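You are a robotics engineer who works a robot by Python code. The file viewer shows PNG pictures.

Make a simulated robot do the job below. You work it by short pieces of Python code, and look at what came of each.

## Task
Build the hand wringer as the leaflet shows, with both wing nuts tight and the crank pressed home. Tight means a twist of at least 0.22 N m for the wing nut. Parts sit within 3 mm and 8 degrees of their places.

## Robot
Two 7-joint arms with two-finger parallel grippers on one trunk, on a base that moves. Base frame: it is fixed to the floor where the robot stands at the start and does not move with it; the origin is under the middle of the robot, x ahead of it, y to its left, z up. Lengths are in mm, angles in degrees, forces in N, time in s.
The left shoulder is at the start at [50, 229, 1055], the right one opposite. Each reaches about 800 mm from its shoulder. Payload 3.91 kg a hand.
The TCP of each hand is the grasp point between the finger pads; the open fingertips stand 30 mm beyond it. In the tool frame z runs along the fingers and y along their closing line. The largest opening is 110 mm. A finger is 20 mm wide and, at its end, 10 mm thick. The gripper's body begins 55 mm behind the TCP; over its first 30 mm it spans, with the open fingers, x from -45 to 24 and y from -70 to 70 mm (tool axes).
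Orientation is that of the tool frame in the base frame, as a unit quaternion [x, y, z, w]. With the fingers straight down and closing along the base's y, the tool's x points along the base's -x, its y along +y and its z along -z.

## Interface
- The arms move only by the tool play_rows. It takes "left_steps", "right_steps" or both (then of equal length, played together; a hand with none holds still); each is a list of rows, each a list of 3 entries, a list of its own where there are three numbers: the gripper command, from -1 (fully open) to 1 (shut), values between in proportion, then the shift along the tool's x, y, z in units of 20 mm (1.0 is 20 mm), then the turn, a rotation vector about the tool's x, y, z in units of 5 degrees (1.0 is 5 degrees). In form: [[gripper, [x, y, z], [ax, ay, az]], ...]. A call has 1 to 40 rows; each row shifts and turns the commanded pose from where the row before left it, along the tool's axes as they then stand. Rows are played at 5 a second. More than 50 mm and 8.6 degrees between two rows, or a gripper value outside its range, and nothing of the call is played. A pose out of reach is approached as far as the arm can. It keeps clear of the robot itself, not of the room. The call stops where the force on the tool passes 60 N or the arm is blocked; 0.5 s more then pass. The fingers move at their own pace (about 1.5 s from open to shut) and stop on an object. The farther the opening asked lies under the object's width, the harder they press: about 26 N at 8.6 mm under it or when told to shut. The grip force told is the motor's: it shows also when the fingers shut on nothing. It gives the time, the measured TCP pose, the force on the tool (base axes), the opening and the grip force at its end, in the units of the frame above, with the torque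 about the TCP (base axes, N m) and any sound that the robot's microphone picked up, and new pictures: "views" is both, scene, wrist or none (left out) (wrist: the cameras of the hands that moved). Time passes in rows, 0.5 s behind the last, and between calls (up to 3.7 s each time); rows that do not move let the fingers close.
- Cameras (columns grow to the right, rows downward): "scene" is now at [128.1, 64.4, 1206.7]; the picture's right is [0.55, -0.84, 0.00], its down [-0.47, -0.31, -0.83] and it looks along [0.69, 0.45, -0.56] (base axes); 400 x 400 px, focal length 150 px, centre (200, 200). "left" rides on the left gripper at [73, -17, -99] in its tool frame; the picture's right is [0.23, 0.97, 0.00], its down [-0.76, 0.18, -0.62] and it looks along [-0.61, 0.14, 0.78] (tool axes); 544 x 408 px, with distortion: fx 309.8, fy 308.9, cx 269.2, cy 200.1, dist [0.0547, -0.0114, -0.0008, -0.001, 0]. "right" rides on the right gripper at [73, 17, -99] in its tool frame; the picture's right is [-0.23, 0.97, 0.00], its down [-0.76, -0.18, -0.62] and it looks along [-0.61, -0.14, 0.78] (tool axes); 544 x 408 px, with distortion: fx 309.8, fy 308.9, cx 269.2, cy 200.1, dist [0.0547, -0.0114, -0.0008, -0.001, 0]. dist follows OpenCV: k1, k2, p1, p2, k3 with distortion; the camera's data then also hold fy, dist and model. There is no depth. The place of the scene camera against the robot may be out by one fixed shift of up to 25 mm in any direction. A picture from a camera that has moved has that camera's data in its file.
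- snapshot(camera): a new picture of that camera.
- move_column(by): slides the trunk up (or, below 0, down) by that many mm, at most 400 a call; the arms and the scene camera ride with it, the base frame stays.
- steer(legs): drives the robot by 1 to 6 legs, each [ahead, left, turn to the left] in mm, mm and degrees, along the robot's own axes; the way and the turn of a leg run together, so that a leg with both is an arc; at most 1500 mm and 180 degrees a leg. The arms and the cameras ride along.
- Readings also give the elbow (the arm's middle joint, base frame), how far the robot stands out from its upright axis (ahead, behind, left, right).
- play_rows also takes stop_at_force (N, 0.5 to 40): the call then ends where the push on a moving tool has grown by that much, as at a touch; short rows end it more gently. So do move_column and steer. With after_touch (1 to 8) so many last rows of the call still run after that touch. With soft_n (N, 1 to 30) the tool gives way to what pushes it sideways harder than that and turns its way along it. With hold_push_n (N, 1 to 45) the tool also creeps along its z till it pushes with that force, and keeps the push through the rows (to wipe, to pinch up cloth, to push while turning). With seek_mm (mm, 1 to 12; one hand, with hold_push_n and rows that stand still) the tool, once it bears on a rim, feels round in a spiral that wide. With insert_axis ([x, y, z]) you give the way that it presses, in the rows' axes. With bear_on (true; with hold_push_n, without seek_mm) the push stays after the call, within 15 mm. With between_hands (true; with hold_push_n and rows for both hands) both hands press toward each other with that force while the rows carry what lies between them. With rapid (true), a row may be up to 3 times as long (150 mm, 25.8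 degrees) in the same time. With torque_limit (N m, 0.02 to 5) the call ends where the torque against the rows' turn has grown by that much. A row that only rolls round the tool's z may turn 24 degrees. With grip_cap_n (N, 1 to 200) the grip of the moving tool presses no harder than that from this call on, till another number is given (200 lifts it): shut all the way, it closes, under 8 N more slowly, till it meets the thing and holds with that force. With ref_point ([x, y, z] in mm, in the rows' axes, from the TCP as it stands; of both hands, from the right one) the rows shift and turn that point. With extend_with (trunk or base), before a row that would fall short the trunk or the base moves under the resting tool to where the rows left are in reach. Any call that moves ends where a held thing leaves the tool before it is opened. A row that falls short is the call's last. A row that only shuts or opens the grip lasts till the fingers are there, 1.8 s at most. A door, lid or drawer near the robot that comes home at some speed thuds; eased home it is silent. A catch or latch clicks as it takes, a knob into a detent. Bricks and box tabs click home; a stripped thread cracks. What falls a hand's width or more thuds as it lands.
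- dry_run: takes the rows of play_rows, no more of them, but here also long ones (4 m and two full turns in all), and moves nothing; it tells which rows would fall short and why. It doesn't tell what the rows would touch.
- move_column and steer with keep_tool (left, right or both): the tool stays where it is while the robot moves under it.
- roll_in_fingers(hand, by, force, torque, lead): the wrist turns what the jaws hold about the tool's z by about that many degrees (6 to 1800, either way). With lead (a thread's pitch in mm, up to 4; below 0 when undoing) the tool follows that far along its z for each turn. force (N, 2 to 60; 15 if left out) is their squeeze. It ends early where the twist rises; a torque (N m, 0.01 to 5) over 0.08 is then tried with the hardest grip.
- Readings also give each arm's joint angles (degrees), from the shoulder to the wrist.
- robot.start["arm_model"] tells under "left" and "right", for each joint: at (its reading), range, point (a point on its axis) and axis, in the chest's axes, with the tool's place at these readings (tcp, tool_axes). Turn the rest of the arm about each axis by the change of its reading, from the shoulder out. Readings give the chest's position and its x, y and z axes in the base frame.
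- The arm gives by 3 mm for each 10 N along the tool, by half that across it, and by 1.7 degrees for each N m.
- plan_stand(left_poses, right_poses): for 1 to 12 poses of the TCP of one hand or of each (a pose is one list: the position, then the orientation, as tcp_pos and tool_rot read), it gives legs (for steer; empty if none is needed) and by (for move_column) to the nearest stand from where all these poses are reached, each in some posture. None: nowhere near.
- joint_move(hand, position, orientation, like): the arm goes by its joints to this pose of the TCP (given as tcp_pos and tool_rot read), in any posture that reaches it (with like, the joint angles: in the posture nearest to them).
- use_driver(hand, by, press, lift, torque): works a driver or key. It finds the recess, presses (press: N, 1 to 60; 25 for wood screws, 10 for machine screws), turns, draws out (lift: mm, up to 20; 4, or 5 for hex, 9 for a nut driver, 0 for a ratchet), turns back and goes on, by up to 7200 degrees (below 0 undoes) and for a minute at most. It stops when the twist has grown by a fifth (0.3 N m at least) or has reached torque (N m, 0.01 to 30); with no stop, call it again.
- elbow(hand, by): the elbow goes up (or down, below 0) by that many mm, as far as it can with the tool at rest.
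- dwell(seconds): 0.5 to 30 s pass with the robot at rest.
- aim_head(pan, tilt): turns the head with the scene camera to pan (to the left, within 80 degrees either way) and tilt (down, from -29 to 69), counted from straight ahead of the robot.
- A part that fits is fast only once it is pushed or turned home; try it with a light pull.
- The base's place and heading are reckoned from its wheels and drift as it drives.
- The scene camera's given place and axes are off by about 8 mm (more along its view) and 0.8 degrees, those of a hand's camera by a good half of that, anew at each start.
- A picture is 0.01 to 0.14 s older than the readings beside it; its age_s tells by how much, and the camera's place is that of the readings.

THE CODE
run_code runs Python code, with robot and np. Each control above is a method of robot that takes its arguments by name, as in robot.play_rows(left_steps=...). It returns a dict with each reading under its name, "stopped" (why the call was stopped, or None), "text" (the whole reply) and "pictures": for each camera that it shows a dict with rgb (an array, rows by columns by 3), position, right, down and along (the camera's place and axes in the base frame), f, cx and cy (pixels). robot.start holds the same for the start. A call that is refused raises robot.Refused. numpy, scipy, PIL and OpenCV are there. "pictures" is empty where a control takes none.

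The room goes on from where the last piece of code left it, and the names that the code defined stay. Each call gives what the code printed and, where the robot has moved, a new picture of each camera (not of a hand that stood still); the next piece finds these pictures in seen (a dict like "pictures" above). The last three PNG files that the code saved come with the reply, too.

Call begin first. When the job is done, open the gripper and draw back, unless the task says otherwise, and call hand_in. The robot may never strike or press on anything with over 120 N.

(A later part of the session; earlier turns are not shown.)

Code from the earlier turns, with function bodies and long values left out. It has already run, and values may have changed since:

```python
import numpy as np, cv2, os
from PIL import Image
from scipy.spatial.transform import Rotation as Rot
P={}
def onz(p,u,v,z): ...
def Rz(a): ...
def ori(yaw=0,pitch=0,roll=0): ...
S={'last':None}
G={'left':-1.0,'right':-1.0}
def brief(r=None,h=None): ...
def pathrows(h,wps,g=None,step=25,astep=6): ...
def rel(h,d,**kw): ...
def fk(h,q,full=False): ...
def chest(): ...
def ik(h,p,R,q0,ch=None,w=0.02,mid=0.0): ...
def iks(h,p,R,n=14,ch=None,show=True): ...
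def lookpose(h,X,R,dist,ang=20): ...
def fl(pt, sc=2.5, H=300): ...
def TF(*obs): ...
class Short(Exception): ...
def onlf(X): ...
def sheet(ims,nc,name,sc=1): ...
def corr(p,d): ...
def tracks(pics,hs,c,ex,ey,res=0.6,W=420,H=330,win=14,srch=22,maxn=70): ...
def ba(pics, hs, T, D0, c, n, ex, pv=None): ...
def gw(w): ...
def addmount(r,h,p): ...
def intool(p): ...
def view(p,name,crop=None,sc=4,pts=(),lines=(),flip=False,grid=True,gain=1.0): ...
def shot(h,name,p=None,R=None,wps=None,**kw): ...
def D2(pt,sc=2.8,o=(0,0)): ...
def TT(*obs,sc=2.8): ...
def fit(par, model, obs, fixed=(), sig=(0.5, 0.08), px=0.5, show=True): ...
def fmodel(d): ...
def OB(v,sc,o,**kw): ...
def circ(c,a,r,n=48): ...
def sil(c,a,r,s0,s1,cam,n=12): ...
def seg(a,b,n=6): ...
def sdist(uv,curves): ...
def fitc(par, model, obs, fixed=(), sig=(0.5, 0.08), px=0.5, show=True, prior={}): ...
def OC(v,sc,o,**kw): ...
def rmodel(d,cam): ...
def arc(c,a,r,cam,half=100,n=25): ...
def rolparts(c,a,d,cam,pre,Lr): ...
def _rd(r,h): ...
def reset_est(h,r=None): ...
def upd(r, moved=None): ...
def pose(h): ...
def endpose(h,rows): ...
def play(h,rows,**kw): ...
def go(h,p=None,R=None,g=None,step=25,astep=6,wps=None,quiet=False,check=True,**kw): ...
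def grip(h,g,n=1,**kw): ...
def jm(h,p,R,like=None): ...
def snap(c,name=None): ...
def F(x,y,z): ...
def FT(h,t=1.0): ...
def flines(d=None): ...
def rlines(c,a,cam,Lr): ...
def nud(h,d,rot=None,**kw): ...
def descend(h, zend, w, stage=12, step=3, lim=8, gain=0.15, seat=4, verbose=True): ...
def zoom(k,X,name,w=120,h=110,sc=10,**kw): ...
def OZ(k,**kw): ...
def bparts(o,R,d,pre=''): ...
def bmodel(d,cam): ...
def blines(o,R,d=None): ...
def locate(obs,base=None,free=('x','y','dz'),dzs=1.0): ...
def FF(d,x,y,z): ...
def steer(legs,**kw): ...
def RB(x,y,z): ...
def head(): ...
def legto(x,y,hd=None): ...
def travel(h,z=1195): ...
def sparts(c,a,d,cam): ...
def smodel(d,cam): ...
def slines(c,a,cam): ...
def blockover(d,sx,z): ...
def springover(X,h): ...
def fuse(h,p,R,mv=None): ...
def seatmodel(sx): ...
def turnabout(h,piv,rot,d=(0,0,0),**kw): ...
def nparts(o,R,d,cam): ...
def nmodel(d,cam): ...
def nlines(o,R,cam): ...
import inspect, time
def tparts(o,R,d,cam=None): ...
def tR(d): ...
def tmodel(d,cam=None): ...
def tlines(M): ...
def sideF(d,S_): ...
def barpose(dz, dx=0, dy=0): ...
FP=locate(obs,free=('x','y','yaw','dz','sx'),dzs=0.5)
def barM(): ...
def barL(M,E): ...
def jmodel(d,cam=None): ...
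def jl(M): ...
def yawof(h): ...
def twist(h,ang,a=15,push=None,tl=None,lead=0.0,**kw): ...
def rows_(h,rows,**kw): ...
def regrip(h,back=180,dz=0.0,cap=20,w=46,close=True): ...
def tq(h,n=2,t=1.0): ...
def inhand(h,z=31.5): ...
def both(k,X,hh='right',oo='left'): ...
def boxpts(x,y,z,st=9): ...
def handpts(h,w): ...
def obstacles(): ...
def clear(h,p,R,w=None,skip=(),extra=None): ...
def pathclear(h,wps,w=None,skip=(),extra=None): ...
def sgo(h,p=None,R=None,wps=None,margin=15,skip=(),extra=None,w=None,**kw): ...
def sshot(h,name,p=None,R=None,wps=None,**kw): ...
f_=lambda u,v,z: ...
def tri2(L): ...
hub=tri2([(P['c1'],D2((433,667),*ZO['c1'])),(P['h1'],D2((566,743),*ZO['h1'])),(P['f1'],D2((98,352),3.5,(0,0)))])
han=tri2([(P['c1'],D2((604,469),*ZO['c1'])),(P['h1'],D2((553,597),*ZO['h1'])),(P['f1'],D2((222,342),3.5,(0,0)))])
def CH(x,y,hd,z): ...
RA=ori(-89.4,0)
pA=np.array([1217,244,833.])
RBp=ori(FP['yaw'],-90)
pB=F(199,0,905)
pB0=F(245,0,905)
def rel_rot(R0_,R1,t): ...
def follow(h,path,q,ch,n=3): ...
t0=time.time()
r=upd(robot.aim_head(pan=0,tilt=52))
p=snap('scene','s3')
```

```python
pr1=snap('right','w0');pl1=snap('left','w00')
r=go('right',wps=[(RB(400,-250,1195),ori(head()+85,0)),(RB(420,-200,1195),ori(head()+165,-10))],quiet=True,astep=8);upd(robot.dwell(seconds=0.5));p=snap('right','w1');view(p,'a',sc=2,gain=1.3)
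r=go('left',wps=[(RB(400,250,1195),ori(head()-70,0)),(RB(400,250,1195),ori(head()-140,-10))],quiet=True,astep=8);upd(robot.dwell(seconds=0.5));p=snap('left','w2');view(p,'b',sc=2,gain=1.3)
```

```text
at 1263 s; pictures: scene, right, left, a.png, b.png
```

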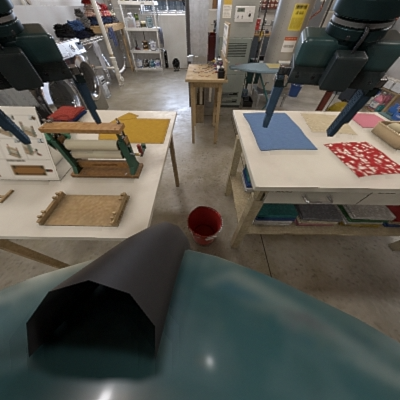

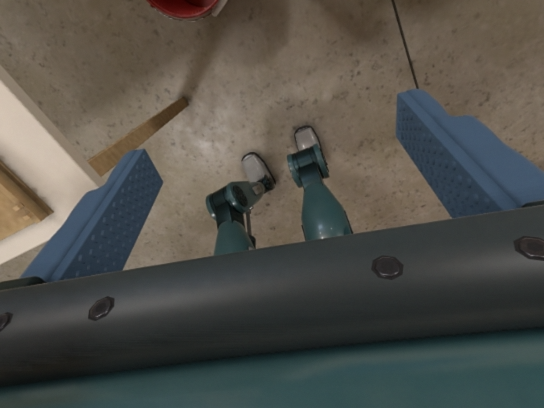

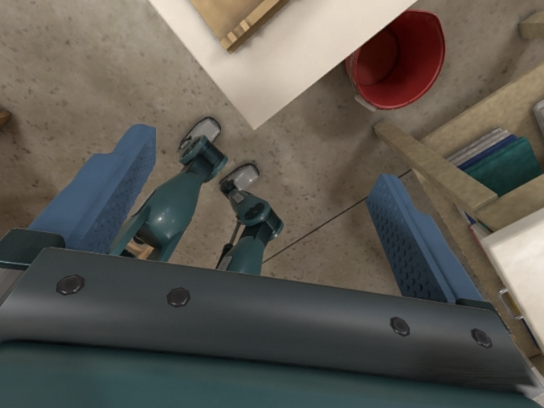

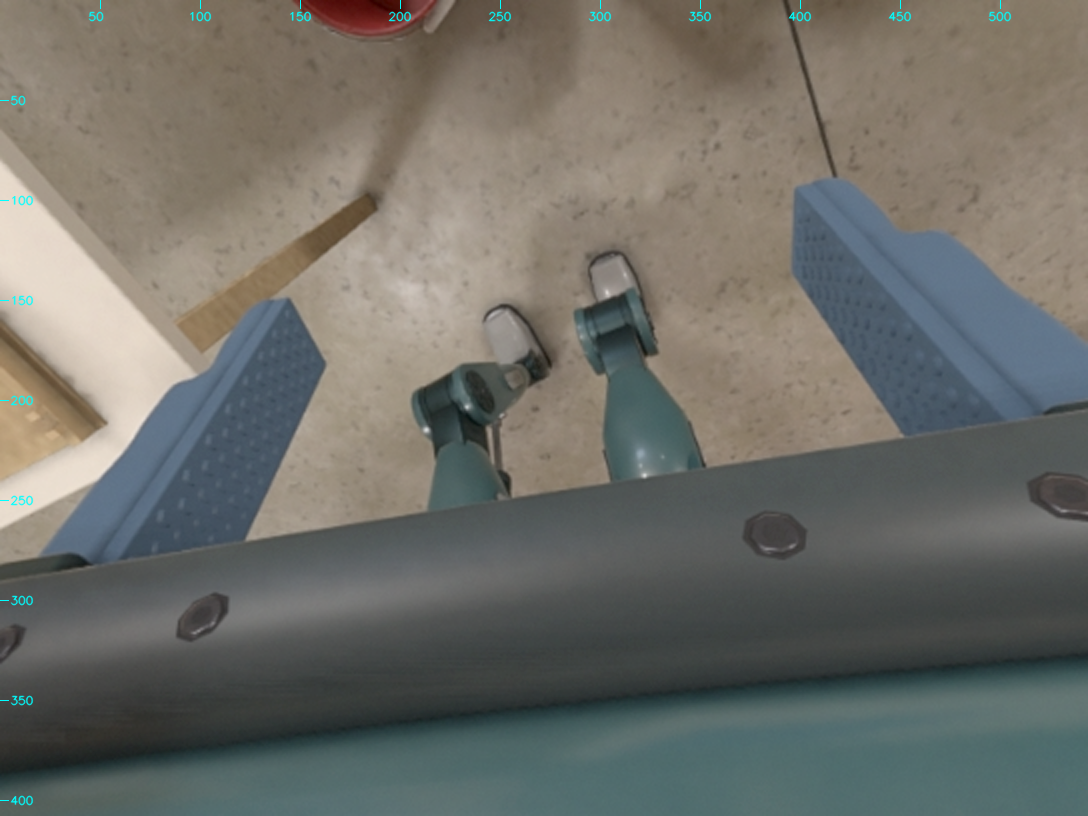

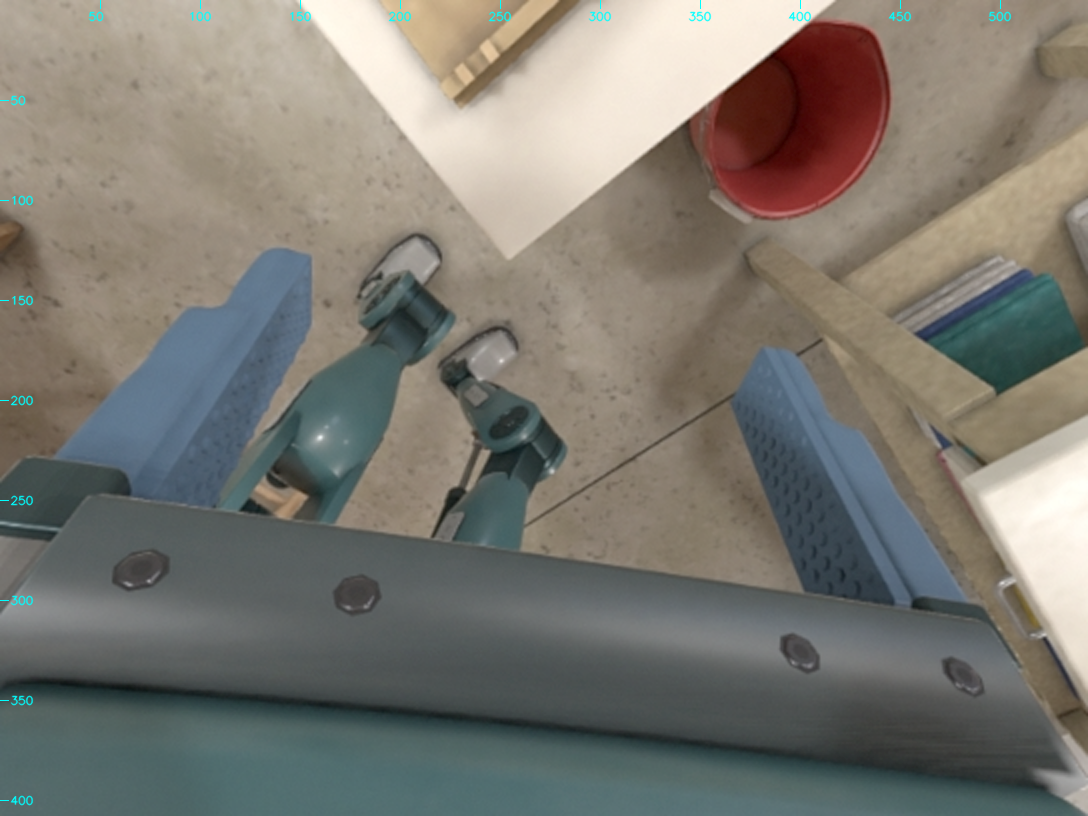

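```python
c,C=chest();loc=lambda X:(C.T@(X-[c[0],c[1],0])).round()
h2=lambda pt:D2(pt,2,(0,0))
for n,a,b in(('Lknee',(437,380),(432,290)),('Rknee',(603,303),(545,420)),('Ltoe',(498,305),(434,240)),('Rtoe',(606,252),(511,332)),('Lthigh',(465,480),(335,420))):
    X=tri2([(P['w1'],h2(a)),(P['w2'],h2(b))]);print(n,loc(X))
corner=onz(P['w2'],*h2((510,259)),800);print('corner',corner,onz(P['w2'],*h2((830,2)),800),onz(P['w2'],*h2((303,2)),800))
print('leg foot',onz(P['w1'],*h2((368,203)),0),'leg2 foot',onz(P['w2'],*h2((757,255)),0))
s3=P['s3'];g=lambda pt:D2(pt,2.6,(0,0))
bc=tri2([(P['w0'],(352,80)),(P['w00'],(155,78)),(s3,g((533,579)))]);print('bucket rim centre',bc,[np.linalg.norm(onz(P['w0'],u,v,bc[2])-bc).round() for u,v in((307,80),(397,70),(350,33),(350,126))])
print('table2 corner',tri2([(P['w0'],(297,129)),(s3,g((660,488)))]))
print('crank',onz(s3,*g((373,377)),827))
```

```text
Lknee [167. 145. 457.]
Rknee [ 158. -134.  444.]
Ltoe [ 92. 133. -33.]
Rtoe [  89. -136.  -36.]
Lthigh [ 45. 127. 627.]
corner [1327.43 -315.96  800.  ] [1340.33  -30.    800.  ] [1106.94 -304.85  800.  ]
leg foot [1267.99 -247.69    0.  ] leg2 foot [1846.42  -62.43    0.  ]
bucket rim centre [1582.31   39.8   275.67] [np.float64(150.0), np.float64(129.0), np.float64(138.0), np.float64(155.0)]
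table2 corner [1763.3  -128.12  858.13]
crank [1206.73  288.54  827.  ]
at 1263 s; pictures: none, as the robot has not moved
```

```python
r=go('left',wps=[(RB(400,250,1195),ori(head()-70,0)),(RB(400,250,1195),ori(head(),0))],quiet=True,astep=8)
r=go('right',RB(400,-230,1195),ori(head()+140,-8),quiet=True)
r=steer([[0,0,145-head()]])
r=steer([legto(1545,-430)])
p=snap('right','w3');view(p,'a',sc=2,gain=1.3)
```

```text
base [1500.6, -668.7, 145.2] chest [1499.3, -672.3, 1214.0] None
base [1540.6, -427.6, 145.5] chest [1545.9, -427.6, 1214.5] None
at 1274 s; pictures: scene, right, left, a.png
```

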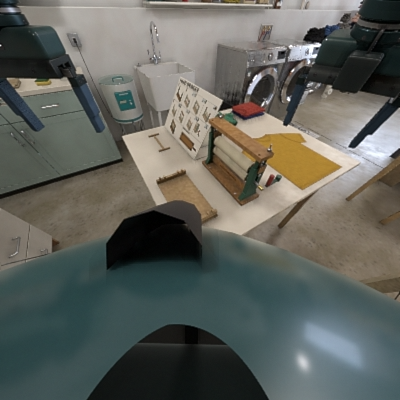

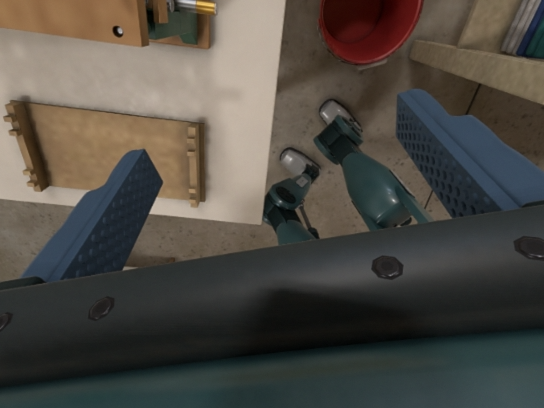

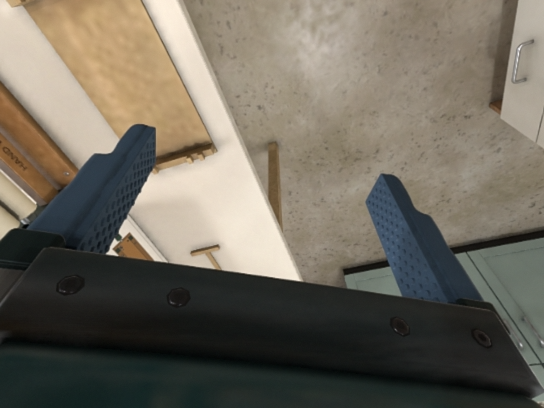

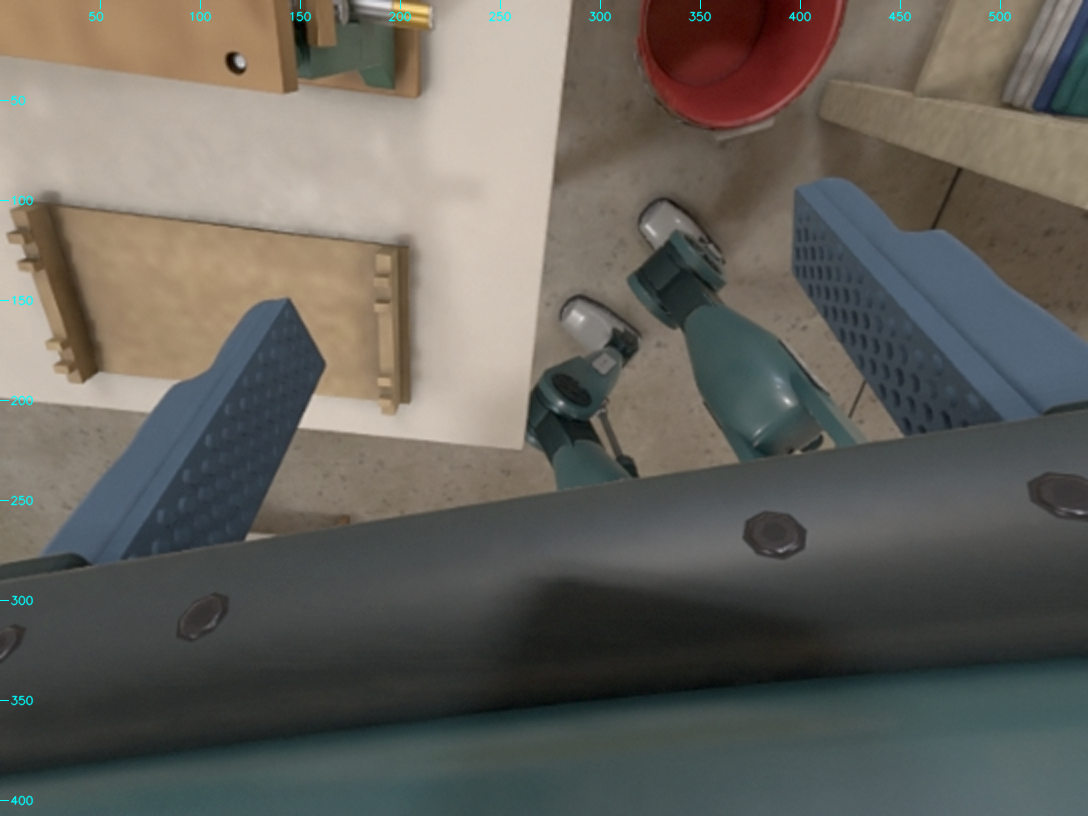

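```python
corner=onz(p,*h2((522,449)),800);print(corner)
r=steer([legto(corner[0]+200,corner[1]-45)])
r=upd(robot.move_column(by=-55),'all');print(r['chest position'])
p=sshot('right','w4',[1250,70,1140],ori(230,0),margin=40);brief(None,'right');print(S['last']['right_elbow'])
view(p,'a',(100,0,450,260),3,lines=sideF(FP,'R'))
```

```text
[1331.55 -311.62  800.  ]
base [1545.1, -413.4, 145.5] chest [1542.5, -417.2, 1215.7] stopped in leg 1: the robot was blocked (the scanner: something stands in the base's way); the commanded pose is now the measured one
[1543.7, -418.0, 1160.1]
right p [1248.2, 69.9, 1139.7] z [-0.001, -0.003, -1.0] y [0.767, -0.642, 0.001] F [0.4, -1.3, 0.4] T [-0.01, 0.0, -0.01] w 110.3 g 0.1 q [121.6, 37.2, -109.1, 78.1, 114.1, -96.1, -46.8]
  > stops so far: 1
[1545.9, 68.4, 1292.2]
at 1281 s; pictures: scene, right, left, a.png
```

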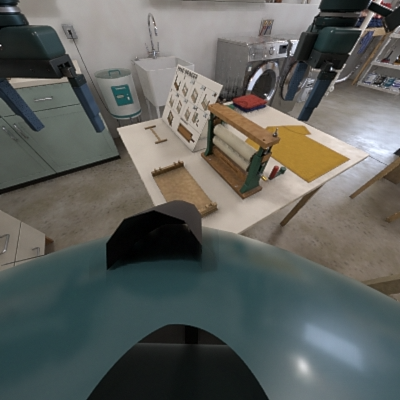

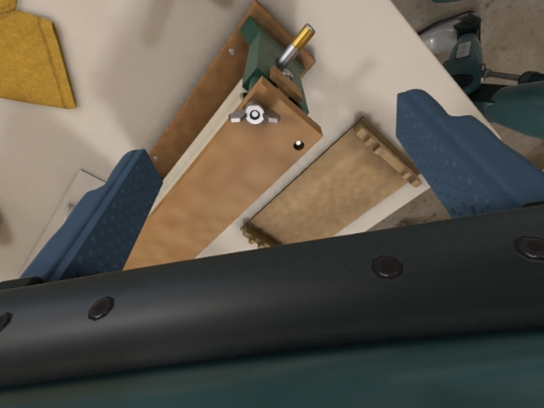

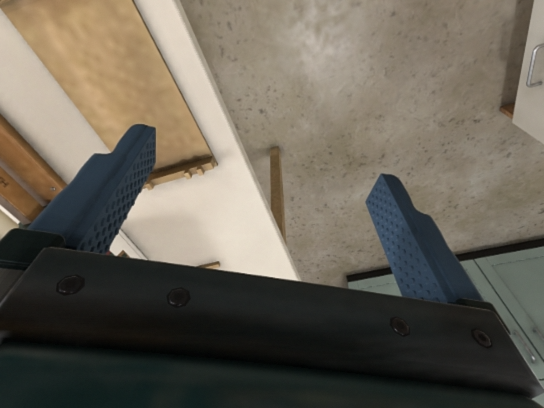

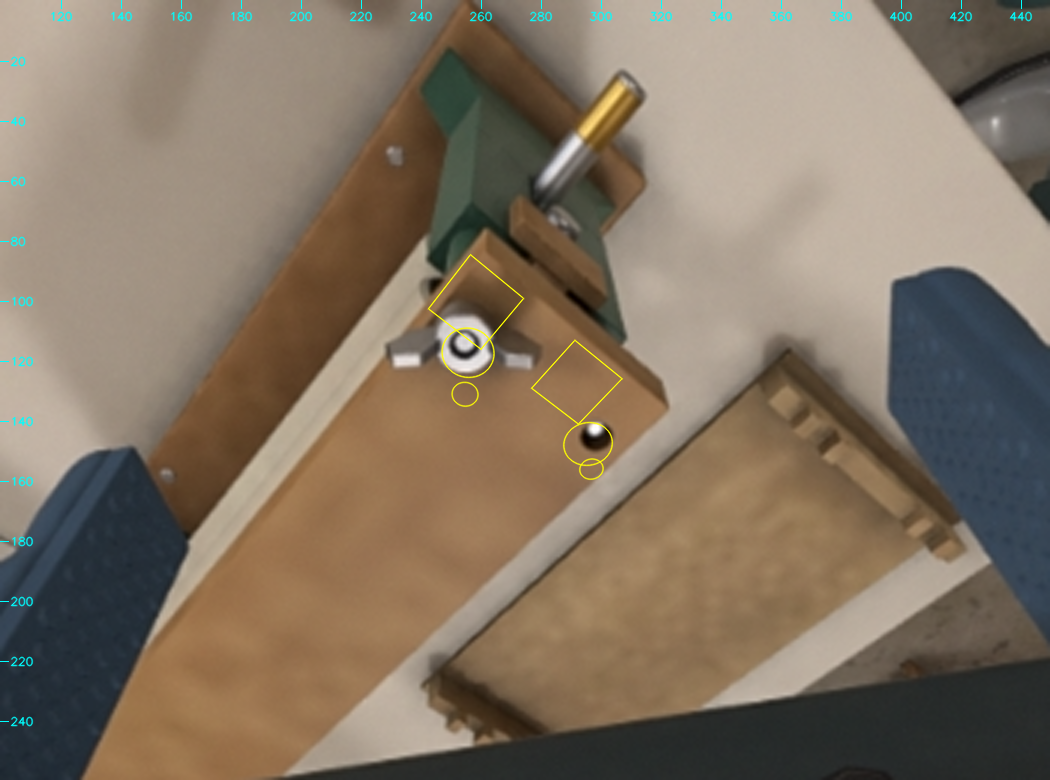

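```python
r=steer([[0,0,17]]);print(r['stands out'])
p=sshot('right','w5',[1235,90,1140],ori(235,0),margin=40);brief(None,'right');print(S['last']['right_elbow'])
view(p,'a',(100,0,450,260),3,lines=sideF(FP,'R'))
print(robot.dry_run(right_steps=pathrows('right',[(np.array([1230,250,1130.]),RA),(pA+[8,10,0],RA)],step=60,astep=15))['text'])
```

```text
base [1547.9, -415.5, 162.3] chest [1543.6, -415.5, 1159.2] None
[590.0, 295.0, 539.0, 472.0]
right p [1236.4, 89.9, 1137.0] z [0.002, -0.004, -1.0] y [0.821, -0.571, 0.004] F [0.3, 1.1, 0.1] T [-0.01, 0.0, -0.01] w 110.3 g 0.1 q [128.3, 62.6, -111.0, 89.6, 107.1, -103.7, -47.3]
  > stops so far: 1
[1526.2, 109.0, 1251.1]
every row is in reach
at 1284 s; pictures: scene, right, left, a.png
```

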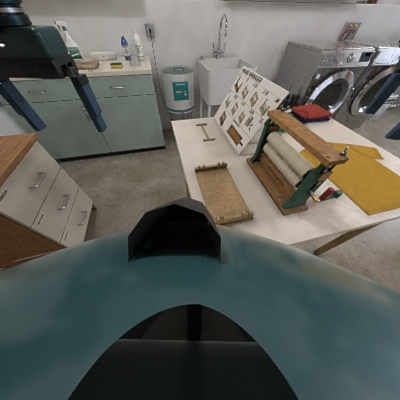

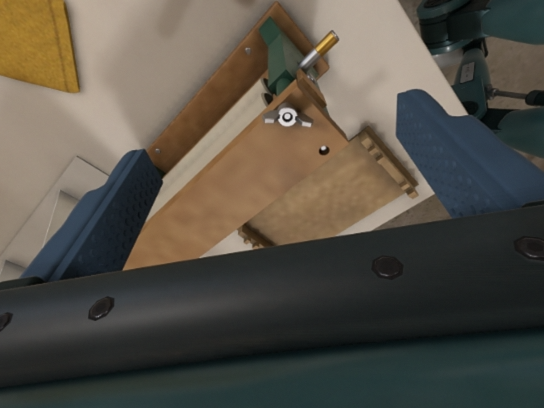

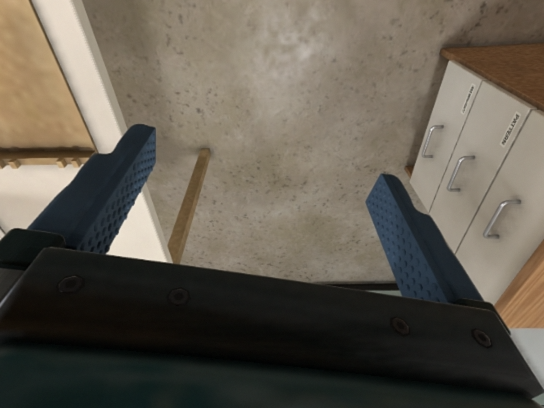

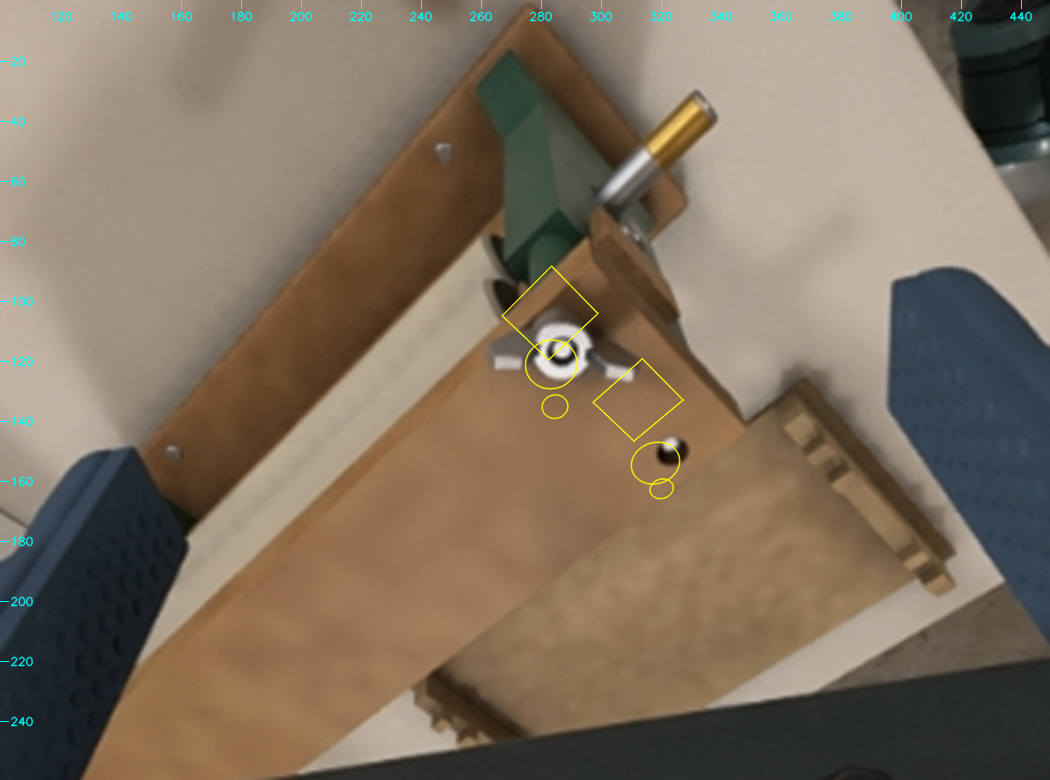

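```python
FPf=dict(FP)
FP=locate(OC('w5',3,(100,0),RBtip=(562,349),RFtip=(671,446),RBscrew=(444,151),LBscrew=(173,452)),free=('x','y','yaw','dz'),dzs=0.5)
def mv(X,d0,d1): return Rz(d1['yaw']-d0['yaw'])@(np.array(X)-[d0['x'],d0['y'],0])+[d1['x'],d1['y'],0]
hub1=mv(hub,FPf,FP);han1=mv(han,FPf,FP);print(hub1,han1)
XC=(hub1+han1)/2;XC[2]=825
G['right']=gw(60)
R=ori(200,0)
p=sshot('right','c2',wps=[(np.array([1250,230,1120.]),R),(lookpose('right',XC,R,240,ang=25),R)],w=110);print(pose('right')[0])
zoom('c2',XC,'a',w=200,h=170,sc=5,gain=1.3,pts=[hub1,han1])
R=ori(270,0)
p=sshot('right','c3',lookpose('right',hub1,R,215,ang=20),R);brief(None,'right')
zoom('c3',XC,'b',w=170,h=190,sc=5,gain=1.3,pts=[hub1,han1])
```

```text
x=1094.24(0.30), y=56.38(0.43), dz=-0.51(0.49), yaw=-3.94(0.19)
rms px 0.58 []
[1233.27  252.27  827.06] [1232.25  182.71  865.43]
[1263.72  215.71  942.64]
right p [1240.9, 253.9, 928.8] z [0.001, 0.007, -1.0] y [1.0, -0.001, 0.001] F [0.3, 0.0, 0.1] T [0.0, 0.01, 0.0] w 59.7 g 0.0 q [100.9, 63.4, -117.3, 61.2, 102.6, -77.1, -112.7]
  > stops so far: 1
at 1291 s; pictures: scene, right, a.png, b.png
```

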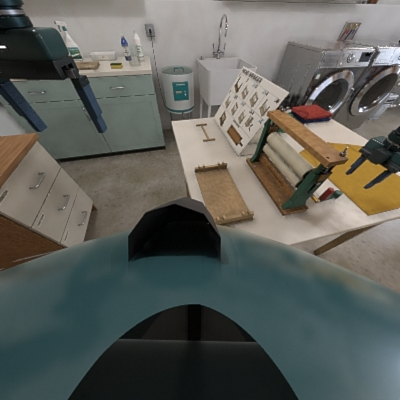

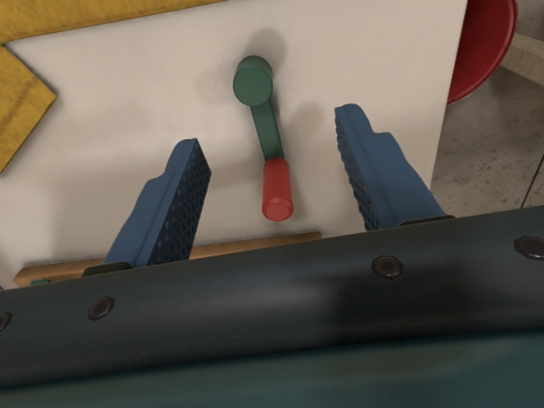

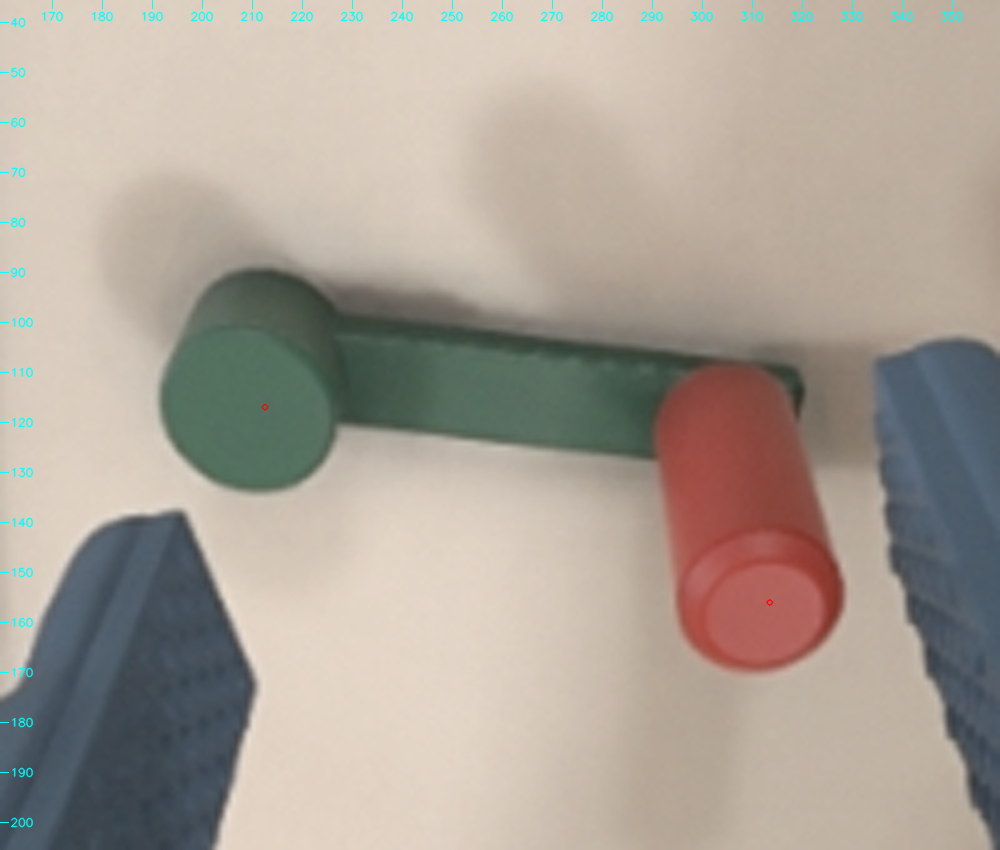

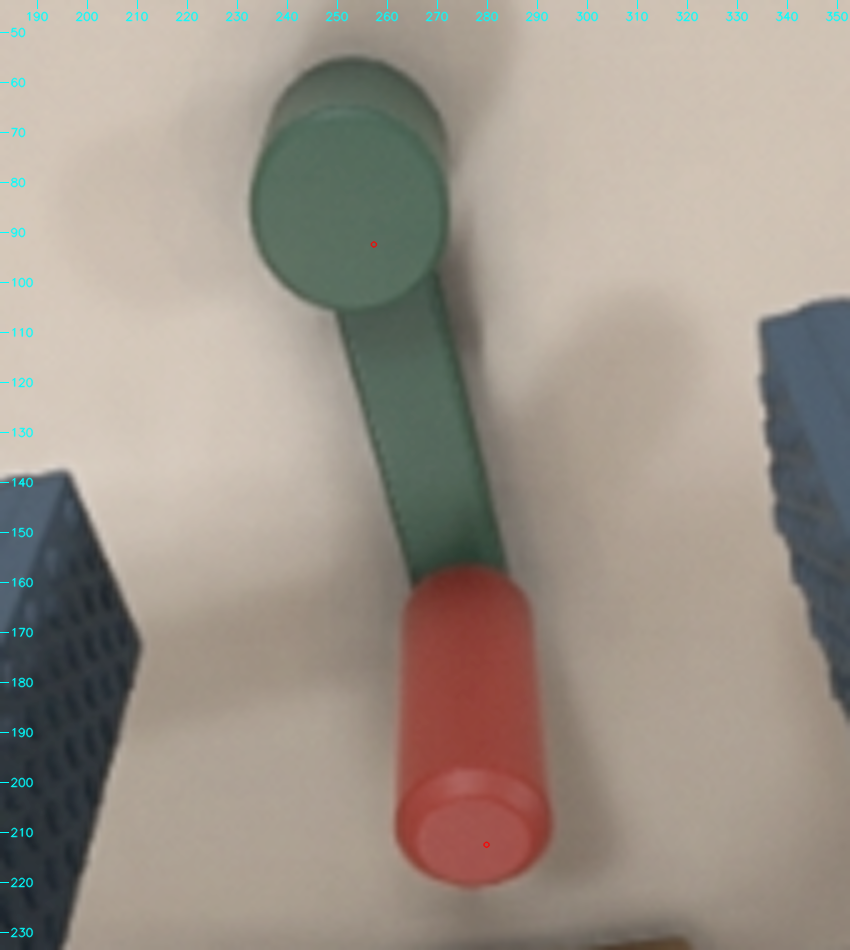

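```python
def cparts(o,R,d,cam):
    # o: centre of the socket face, R[:,2]: from the socket to the closed end, R[:,0]: toward the handle
    a=R[:,2];M={'top':o+a*d['hh'],'rim':[circ(o+a*d['hh'],a,d['rh'])],'bot':[circ(o,a,d['rh'])],'sil':sil(o,a,d['rh'],0,d['hh'],cam),'o':o}
    oh=o+R[:,0]*d['thr'];M['htop']=oh+a*d['H'];M['hsil']=sil(oh,a,d['rr'],9,d['H']-3,cam);M['hrim']=[circ(oh+a*(d['H']-3),a,d['rr'])]
    return M
def cmodel(d,cam): return cparts(np.array([d['x'],d['y'],d['z']]),Rz(d['yaw']),d,cam)
def clines(M): return M['rim']+M['bot']+M['sil']+M['hsil']+M['hrim']
obs=OZ('c2',top=(248,409),rim=[(160,400),(255,492),(337,420),(240,326)],bot=[(258,268)],htop=(765,609),hsil=[(667,500),(818,480)])+OZ('c3',top=(350,209),rim=[(250,207),(450,207),(350,311),(350,105)],bot=[(353,57)],htop=(474,838),hsil=[(399,700),(539,700)])
CP=fitc(dict(x=1232,y=255,z=800,yaw=-90,hh=27,rh=12.5,thr=70,H=65,rr=10),cmodel,obs,prior={'z':(800,1.0)})
RA=ori(CP['yaw'],0);oC=np.array([CP['x'],CP['y'],CP['z']])
G['right']=gw(44)
p=sshot('right','c4',oC+[0,0,75],RA,step=10);print(pose('right')[0])
zoom('c4',oC+[0,-15,25],'a',w=190,h=190,sc=5,gain=1.3,lines=clines(cmodel(CP,p['position'])))
```

```text
x=1230.59(0.53), y=255.32(0.46), z=800.13(0.90), yaw=-90.23(0.26), hh=22.41(0.89), rh=12.83(0.15), thr=72.74(0.48), H=63.37(0.98), rr=10.82(0.20)
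rms px 0.21 []
[1230.37  254.65  875.03]
at 1293 s; pictures: scene, right, a.png
```

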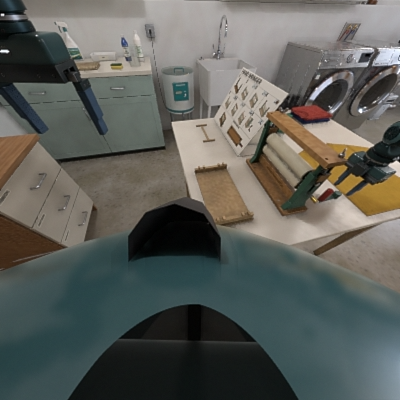

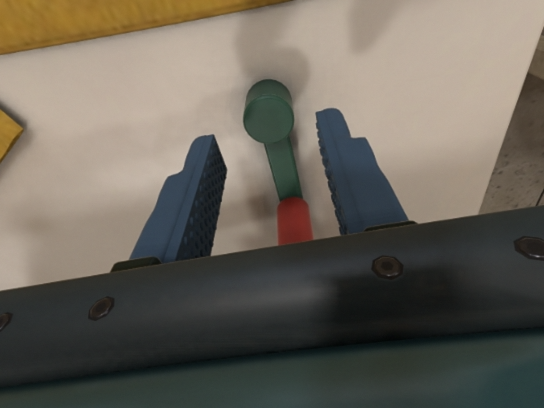

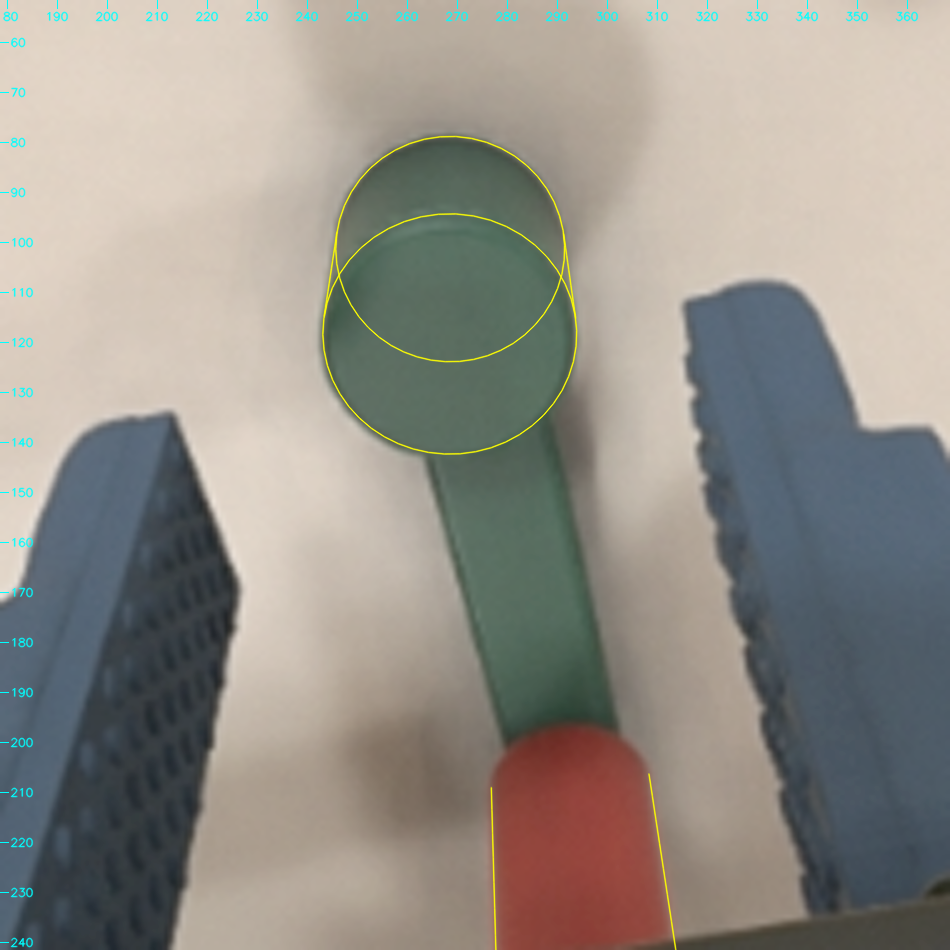

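```python
r=go('right',oC+[0,-0.3,32.5],RA,step=4,stop_at_force=8,quiet=True);print(r['stopped'],FT('right',0.6),pose('right')[0])
def inhandC(o_t,R_t,name=None):
    p=snap('right','ihc');q=intool(p);P['t']=q
    return zoom('t',np.array([-8,0,15.]),name,w=130,h=160,sc=5,gain=1.3,lines=clines(cparts(o_t,R_t,CP,q['position'])))
pg,Rg=pose('right');CT=(Rg.T@(oC-pg),Rg.T@Rz(CP['yaw']));print(CT)
i1=inhandC(*CT)
r=grip('right',1,2,grip_cap_n=200);r=grip('right',1,2);brief(r,'right');print(FT('right',0.6))
r=nud('right',[0,0,12],step=3);print(tq('right'))
i2=inhandC(*CT);P['ihc0']=P['t']
Image.fromarray(np.hstack([i1,i2])).save('a.png')
```

```text
None (array([-0.4, -0.3, -0.1]), array([ 0.  ,  0.  , -0.01])) [1230.8   255.27  832.61]
(array([ 0.09, -0.2 , 32.47]), array([[-1.,  0., -0.],
       [ 0.,  1., -0.],
       [ 0., -0., -1.]]))
right p [1231.2, 255.7, 832.6] z [-0.001, -0.004, -1.0] y [1.0, -0.011, -0.001] F [-0.4, 0.7, 0.3] T [-0.01, 0.06, -0.02] w 25.1 g 26.1 q [84.6, 56.3, -114.9, 49.4, 108.1, -66.0, -117.5]
  > right joints allow a turn about the tool's z of: [290.0, -50.0]
  > stops so far: 1
(array([0.1, 0.4, 0.2]), array([-0.02,  0.  ,  0.01]))
(array([ 0.1 , -0.35, -1.15]), array([ 0.07,  0.01, -0.01]))
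at 1302 s; pictures: scene, right, a.png
```

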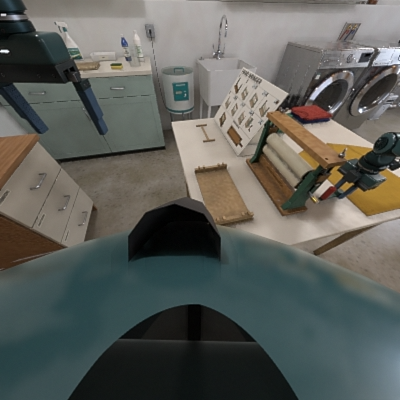

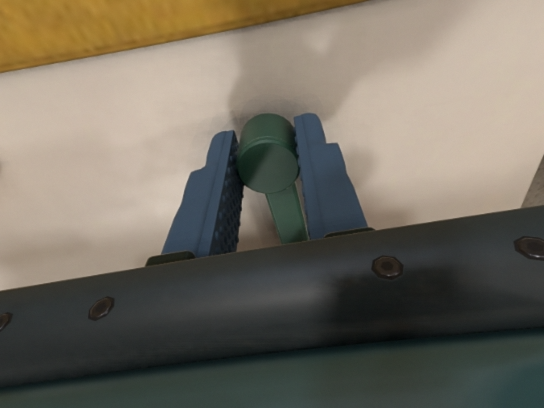

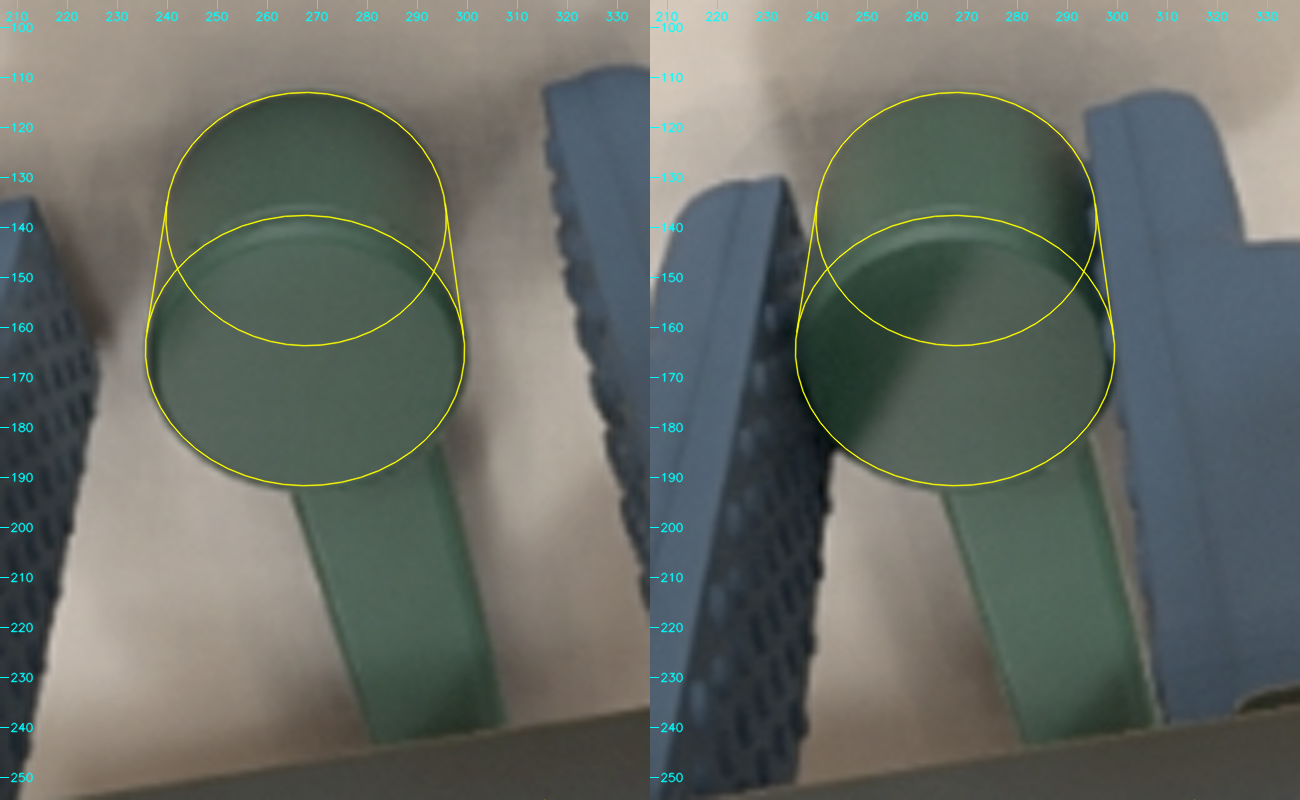

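```python
r=rel('right',[0,0,70],step=10,quiet=True)
RBp=ori(FP['yaw'],-90);pB=F(165+32.5,0,905);pB0=F(187+32.5+25,0,905);print(pB,pB0)
c,C=chest()
for z in(c[2],1230,1270):
    ch=(np.array([c[0],c[1],z]),C);print('chest',z)
    iks('right',pB,RBp,n=8,ch=ch)
Ro=ori(88,62);po=lookpose('left',F(195,0,900),Ro,250,ang=20);print(po,clear('left',po,Ro))
iks('left',po,Ro,n=6);brief(None,'left');brief(None,'right')
```

```text
[1291.28   42.83  904.49] [1338.16   39.6   904.49]
chest 1165.6
  q [-30.  11.  29. 118. -75.  34. -80.] margin 26 elbow [1715. -158.  894.]
  q [-27.   7.  32. 118. 101. -38. 102.] margin 26 elbow [1701. -174.  886.]
  q [ 10.  88. -70. 118. -88. -57. -27.] margin 26 elbow [1650.  115. 1138.]
  q [  3.  88. -63. 118.  91.  57. 153.] margin 19 elbow [1651.  114. 1137.]
chest 1230
  q [  8.  78. -72. 106. -94. -59. -24.] margin 38 elbow [1641.  107. 1147.]
  q [ -33.   21.   17.  106.  -39.   26. -116.] margin 33 elbow [1735. -113.  979.]
  q [ -28.   10.   26.  106.  -62.   36. -100.] margin 33 elbow [1707. -162.  954.]
  q [  6.  77. -69. 106.  85.  58. 156.] margin 16 elbow [1643.  106. 1146.]
chest 1270
  q [   3.   71.  -67.   98. -100.  -58.  -21.] margin 46 elbow [1640.   94. 1151.]
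  q [ -29.   17.   17.   98.  -40.   32. -120.] margin 37 elbow [1715. -131. 1003.]
  q [ -26.    9.   25.   98.  -56.   39. -110.] margin 32 elbow [1693. -166.  987.]
  q [  5.  71. -69.  98.  81.  59. 159.] margin 13 elbow [1638.   95. 1152.]
  q [  35.  -22.  106.   98.   53. -108.   68.] margin 1 elbow [1379. -226. 1025.]
[1297.58  -81.46  952.01] (64.4, 'upR', [-10.0, 55.0, 30.0])
  q [ 54.   1. -83. 103.  29. -46.  30.] margin 24 elbow [1189. -526.  986.]
  q [  66.    1.  -93.  103. -154.   40. -134.] margin 10 elbow [1159. -519. 1039.]
left p [1085.9, -532.9, 1140.2] z [-0.0, -0.002, -1.0] y [-0.306, -0.952, 0.002] F [0.5, 0.0, -0.4] T [0.0, 0.0, 0.03] w 110.1 g 0.1 q [132.4, 54.6, -111.6, 109.1, 116.7, -95.8, 51.3]
  > right joints allow a turn about the tool's z of: [290.0, -50.0]
  > stops so far: 1
right p [1230.4, 254.7, 914.4] z [-0.001, -0.001, -1.0] y [1.0, -0.008, -0.001] F [-0.2, 0.1, -1.1] T [0.03, 0.0, -0.01] w 25.1 g 26.2 q [96.1, 60.9, -114.7, 56.8, 103.5, -75.5, -113.8]
  > right joints allow a turn about the tool's z of: [290.0, -50.0]
  > stops so far: 1
at 1304 s; pictures: scene, right
```

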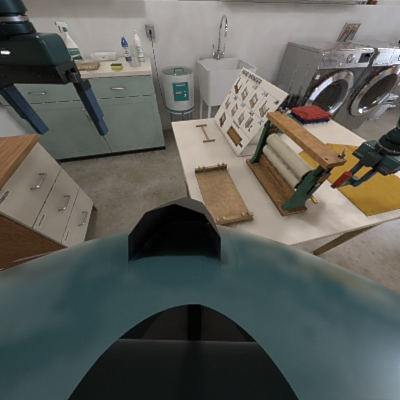

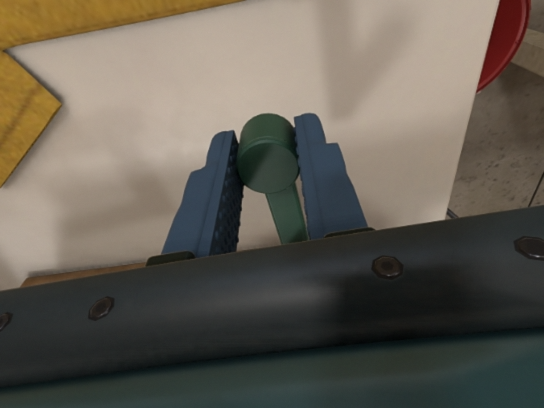

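```python
XO=[]
def tbl2(X): # clearance of base-frame points from the second table
    lo=np.array([1755,-140,0]);hi=np.array([2600,900,880]);return np.linalg.norm(np.maximum(np.maximum(lo-X,X-hi),0),axis=-1)
crankpts=np.vstack([boxpts((-13,13),(-13,13),(9,33),8),boxpts((-84,0),(-8,8),(23,33),8),boxpts((-84,-61),(-11,11),(-32,25),8)])
r=sgo('right',[1290,235,1020],RA,extra=crankpts,step=15)
r=upd(robot.move_column(by=70),'all');brief(r,'right');print(r['chest position'],r['right_elbow'])
c,C=chest();q0=np.array(r['right_joint angles'])
pE=pB0+[55,10,90]
q1,e,m=ik('right',pE,RBp,[3,71,-67,98,-100,-58,-21],w=0.005,mid=1.0);print(q1.round(),e,m)
for t in np.linspace(0,1,13):
    q=q0+(q1-q0)*t;p_,R_,pts=fk('right',q,True);p_=C@p_+c;R_=C@R_
    print(round(t,2),p_.round(),R_[:,2].round(2),R_[:,0].round(2),'elbow',(C@pts[3]+c).round(),clear('right',p_,R_,25,extra=crankpts)[:2])
```

```text
right p [1291.2, 236.6, 1089.4] z [0.0, 0.0, -1.0] y [1.0, -0.001, 0.0] F [0.4, 0.0, -1.5] T [0.05, 0.01, -0.02] w 25.1 g 26.3 q [114.5, 75.2, -112.2, 76.5, 95.5, -92.9, -107.7]
  > stops so far: 1
[1543.1, -417.5, 1228.4] [1572.6, 126.6, 1258.0]
[  1. 103. -80. 124. -98. -76. -19.] 0.0019848885316175384 20.04884477891173
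0.0 [1291.  235. 1089.] [-0.  0. -1.] [0. 1. 0.] elbow [1570.  125. 1262.] (74.1, 'nutR')
0.08 [1326.  267. 1040.] [ 0.16  0.22 -0.96] [0.07 0.97 0.23] elbow [1578.  126. 1244.] (109.2, 'nutR')
0.17 [1360.  296. 1009.] [ 0.28  0.43 -0.86] [0.07 0.88 0.46] elbow [1588.  126. 1230.] (121.1, 'nutR')
0.25 [1390.  319.  992.] [ 0.34  0.62 -0.71] [0.01 0.75 0.67] elbow [1601.  124. 1219.] (85.2, 'nutR')
0.33 [1410.  336.  987.] [ 0.32  0.79 -0.52] [-0.06  0.57  0.82] elbow [1615.  122. 1213.] (38.2, 'nutR')
0.42 [1420.  343.  990.] [ 0.23  0.91 -0.34] [-0.13  0.37  0.92] elbow [1629.  120. 1211.] (54.2, 'nutR')
0.5 [1420.  338.  996.] [ 0.07  0.98 -0.17] [-0.17  0.18  0.97] elbow [1642.  117. 1213.] (94.0, 'nutR')
0.58 [1412.  320. 1002.] [-0.14  0.99 -0.03] [-0.17  0.01  0.98] elbow [1653.  114. 1218.] (122.1, 'table')
0.67 [1399.  289. 1005.] [-0.38  0.92  0.06] [-0.14 -0.12  0.98] elbow [1661.  111. 1227.] (123.6, 'table')
0.75 [1387.  244. 1005.] [-0.6   0.79  0.09] [-0.08 -0.18  0.98] elbow [1666.  110. 1238.] (121.8, 'table')
0.83 [1379.  188. 1001.] [-0.8   0.59  0.09] [-0.02 -0.17  0.99] elbow [1668.  108. 1251.] (113.1, 'shaft')
0.92 [1380.  122.  997.] [-0.94  0.35  0.05] [ 0.01 -0.11  0.99] elbow [1665.  108. 1264.] (100.3, 'nutR')
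1.0 [1393.   50.  995.] [-1.    0.07  0.  ] [-0.  0.  1.] elbow [1659.  108. 1276.] (77.7, 'shaft')
at 1307 s; pictures: scene, right, left
```

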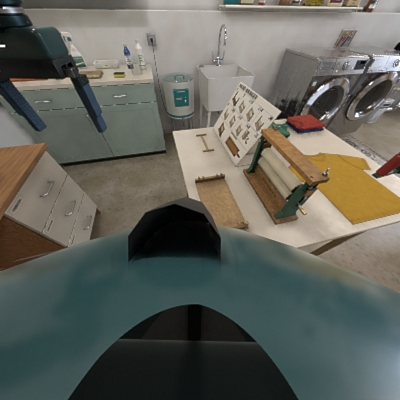

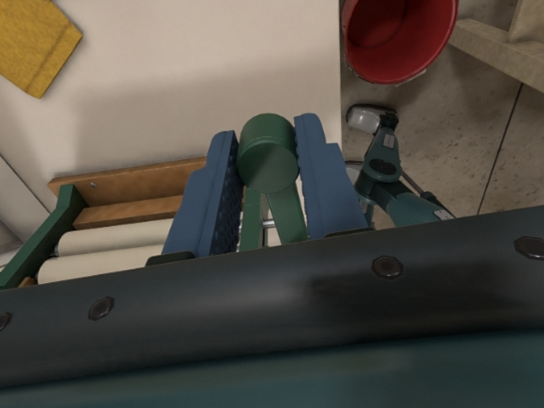

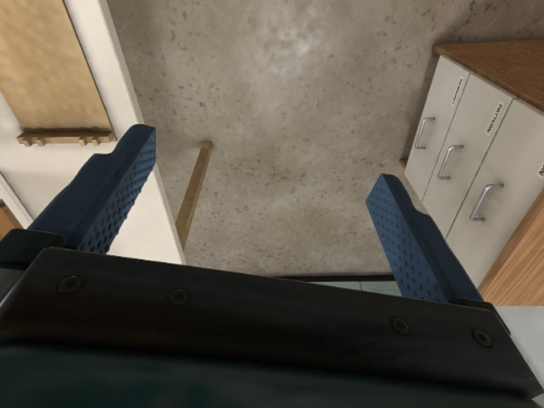

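```python
W=[]
for t in np.linspace(0,1,13)[1:]:
    q=q0+(q1-q0)*t;p_,R_=fk('right',q);p_=C@p_+c;R_=C@R_
    k=np.interp(t,[0,0.2,0.5,0.8,1],[0,1,1,0,0]);W.append((p_+k*np.array([60,0,25]),R_))
W[-1]=(pE,RBp)
print(pathclear('right',W,25,extra=crankpts))
print(robot.dry_run(right_steps=pathrows('right',W,step=100,astep=20))['text'])
for i in range(0,12,3):
    r=sgo('right',wps=W[i:i+3],margin=50,w=25,extra=crankpts,step=16,astep=4.5);print(r['right_tcp_pos'],r['right_joint angles'],r['right_elbow'],r['right_force'],r['right_width'])
inhandC(*CT,'a')
```

```text
(75.3, 'shaft', [-84.0, -8.0, 33.0])
every row is in reach
[1448.6, 318.1, 1017.2] [105.6, 94.3, -118.3, 98.2, 43.5, -91.4, -90.5] [1664.5, 110.9, 1218.3] [0.1, 0.0, -1.1] 25.1
[1480.2, 337.3, 1022.7] [91.6, 103.6, -125.2, 108.3, -6.9, -80.0, -69.9] [1712.9, 89.3, 1213.9] [-0.2, 0.0, -1.2] 25.1
[1397.2, 243.8, 1007.7] [78.0, 99.0, -133.5, 112.2, -53.7, -75.8, -44.3] [1696.8, 97.7, 1230.5] [0.2, 0.1, -1.5] 25.1
[1393.4, 49.3, 994.1] [55.1, 104.6, -126.1, 123.3, -104.9, -63.7, -17.0] [1713.8, 87.1, 1260.2] [0.5, 0.5, -0.6] 25.1
at 1319 s; pictures: scene, right, a.png
```

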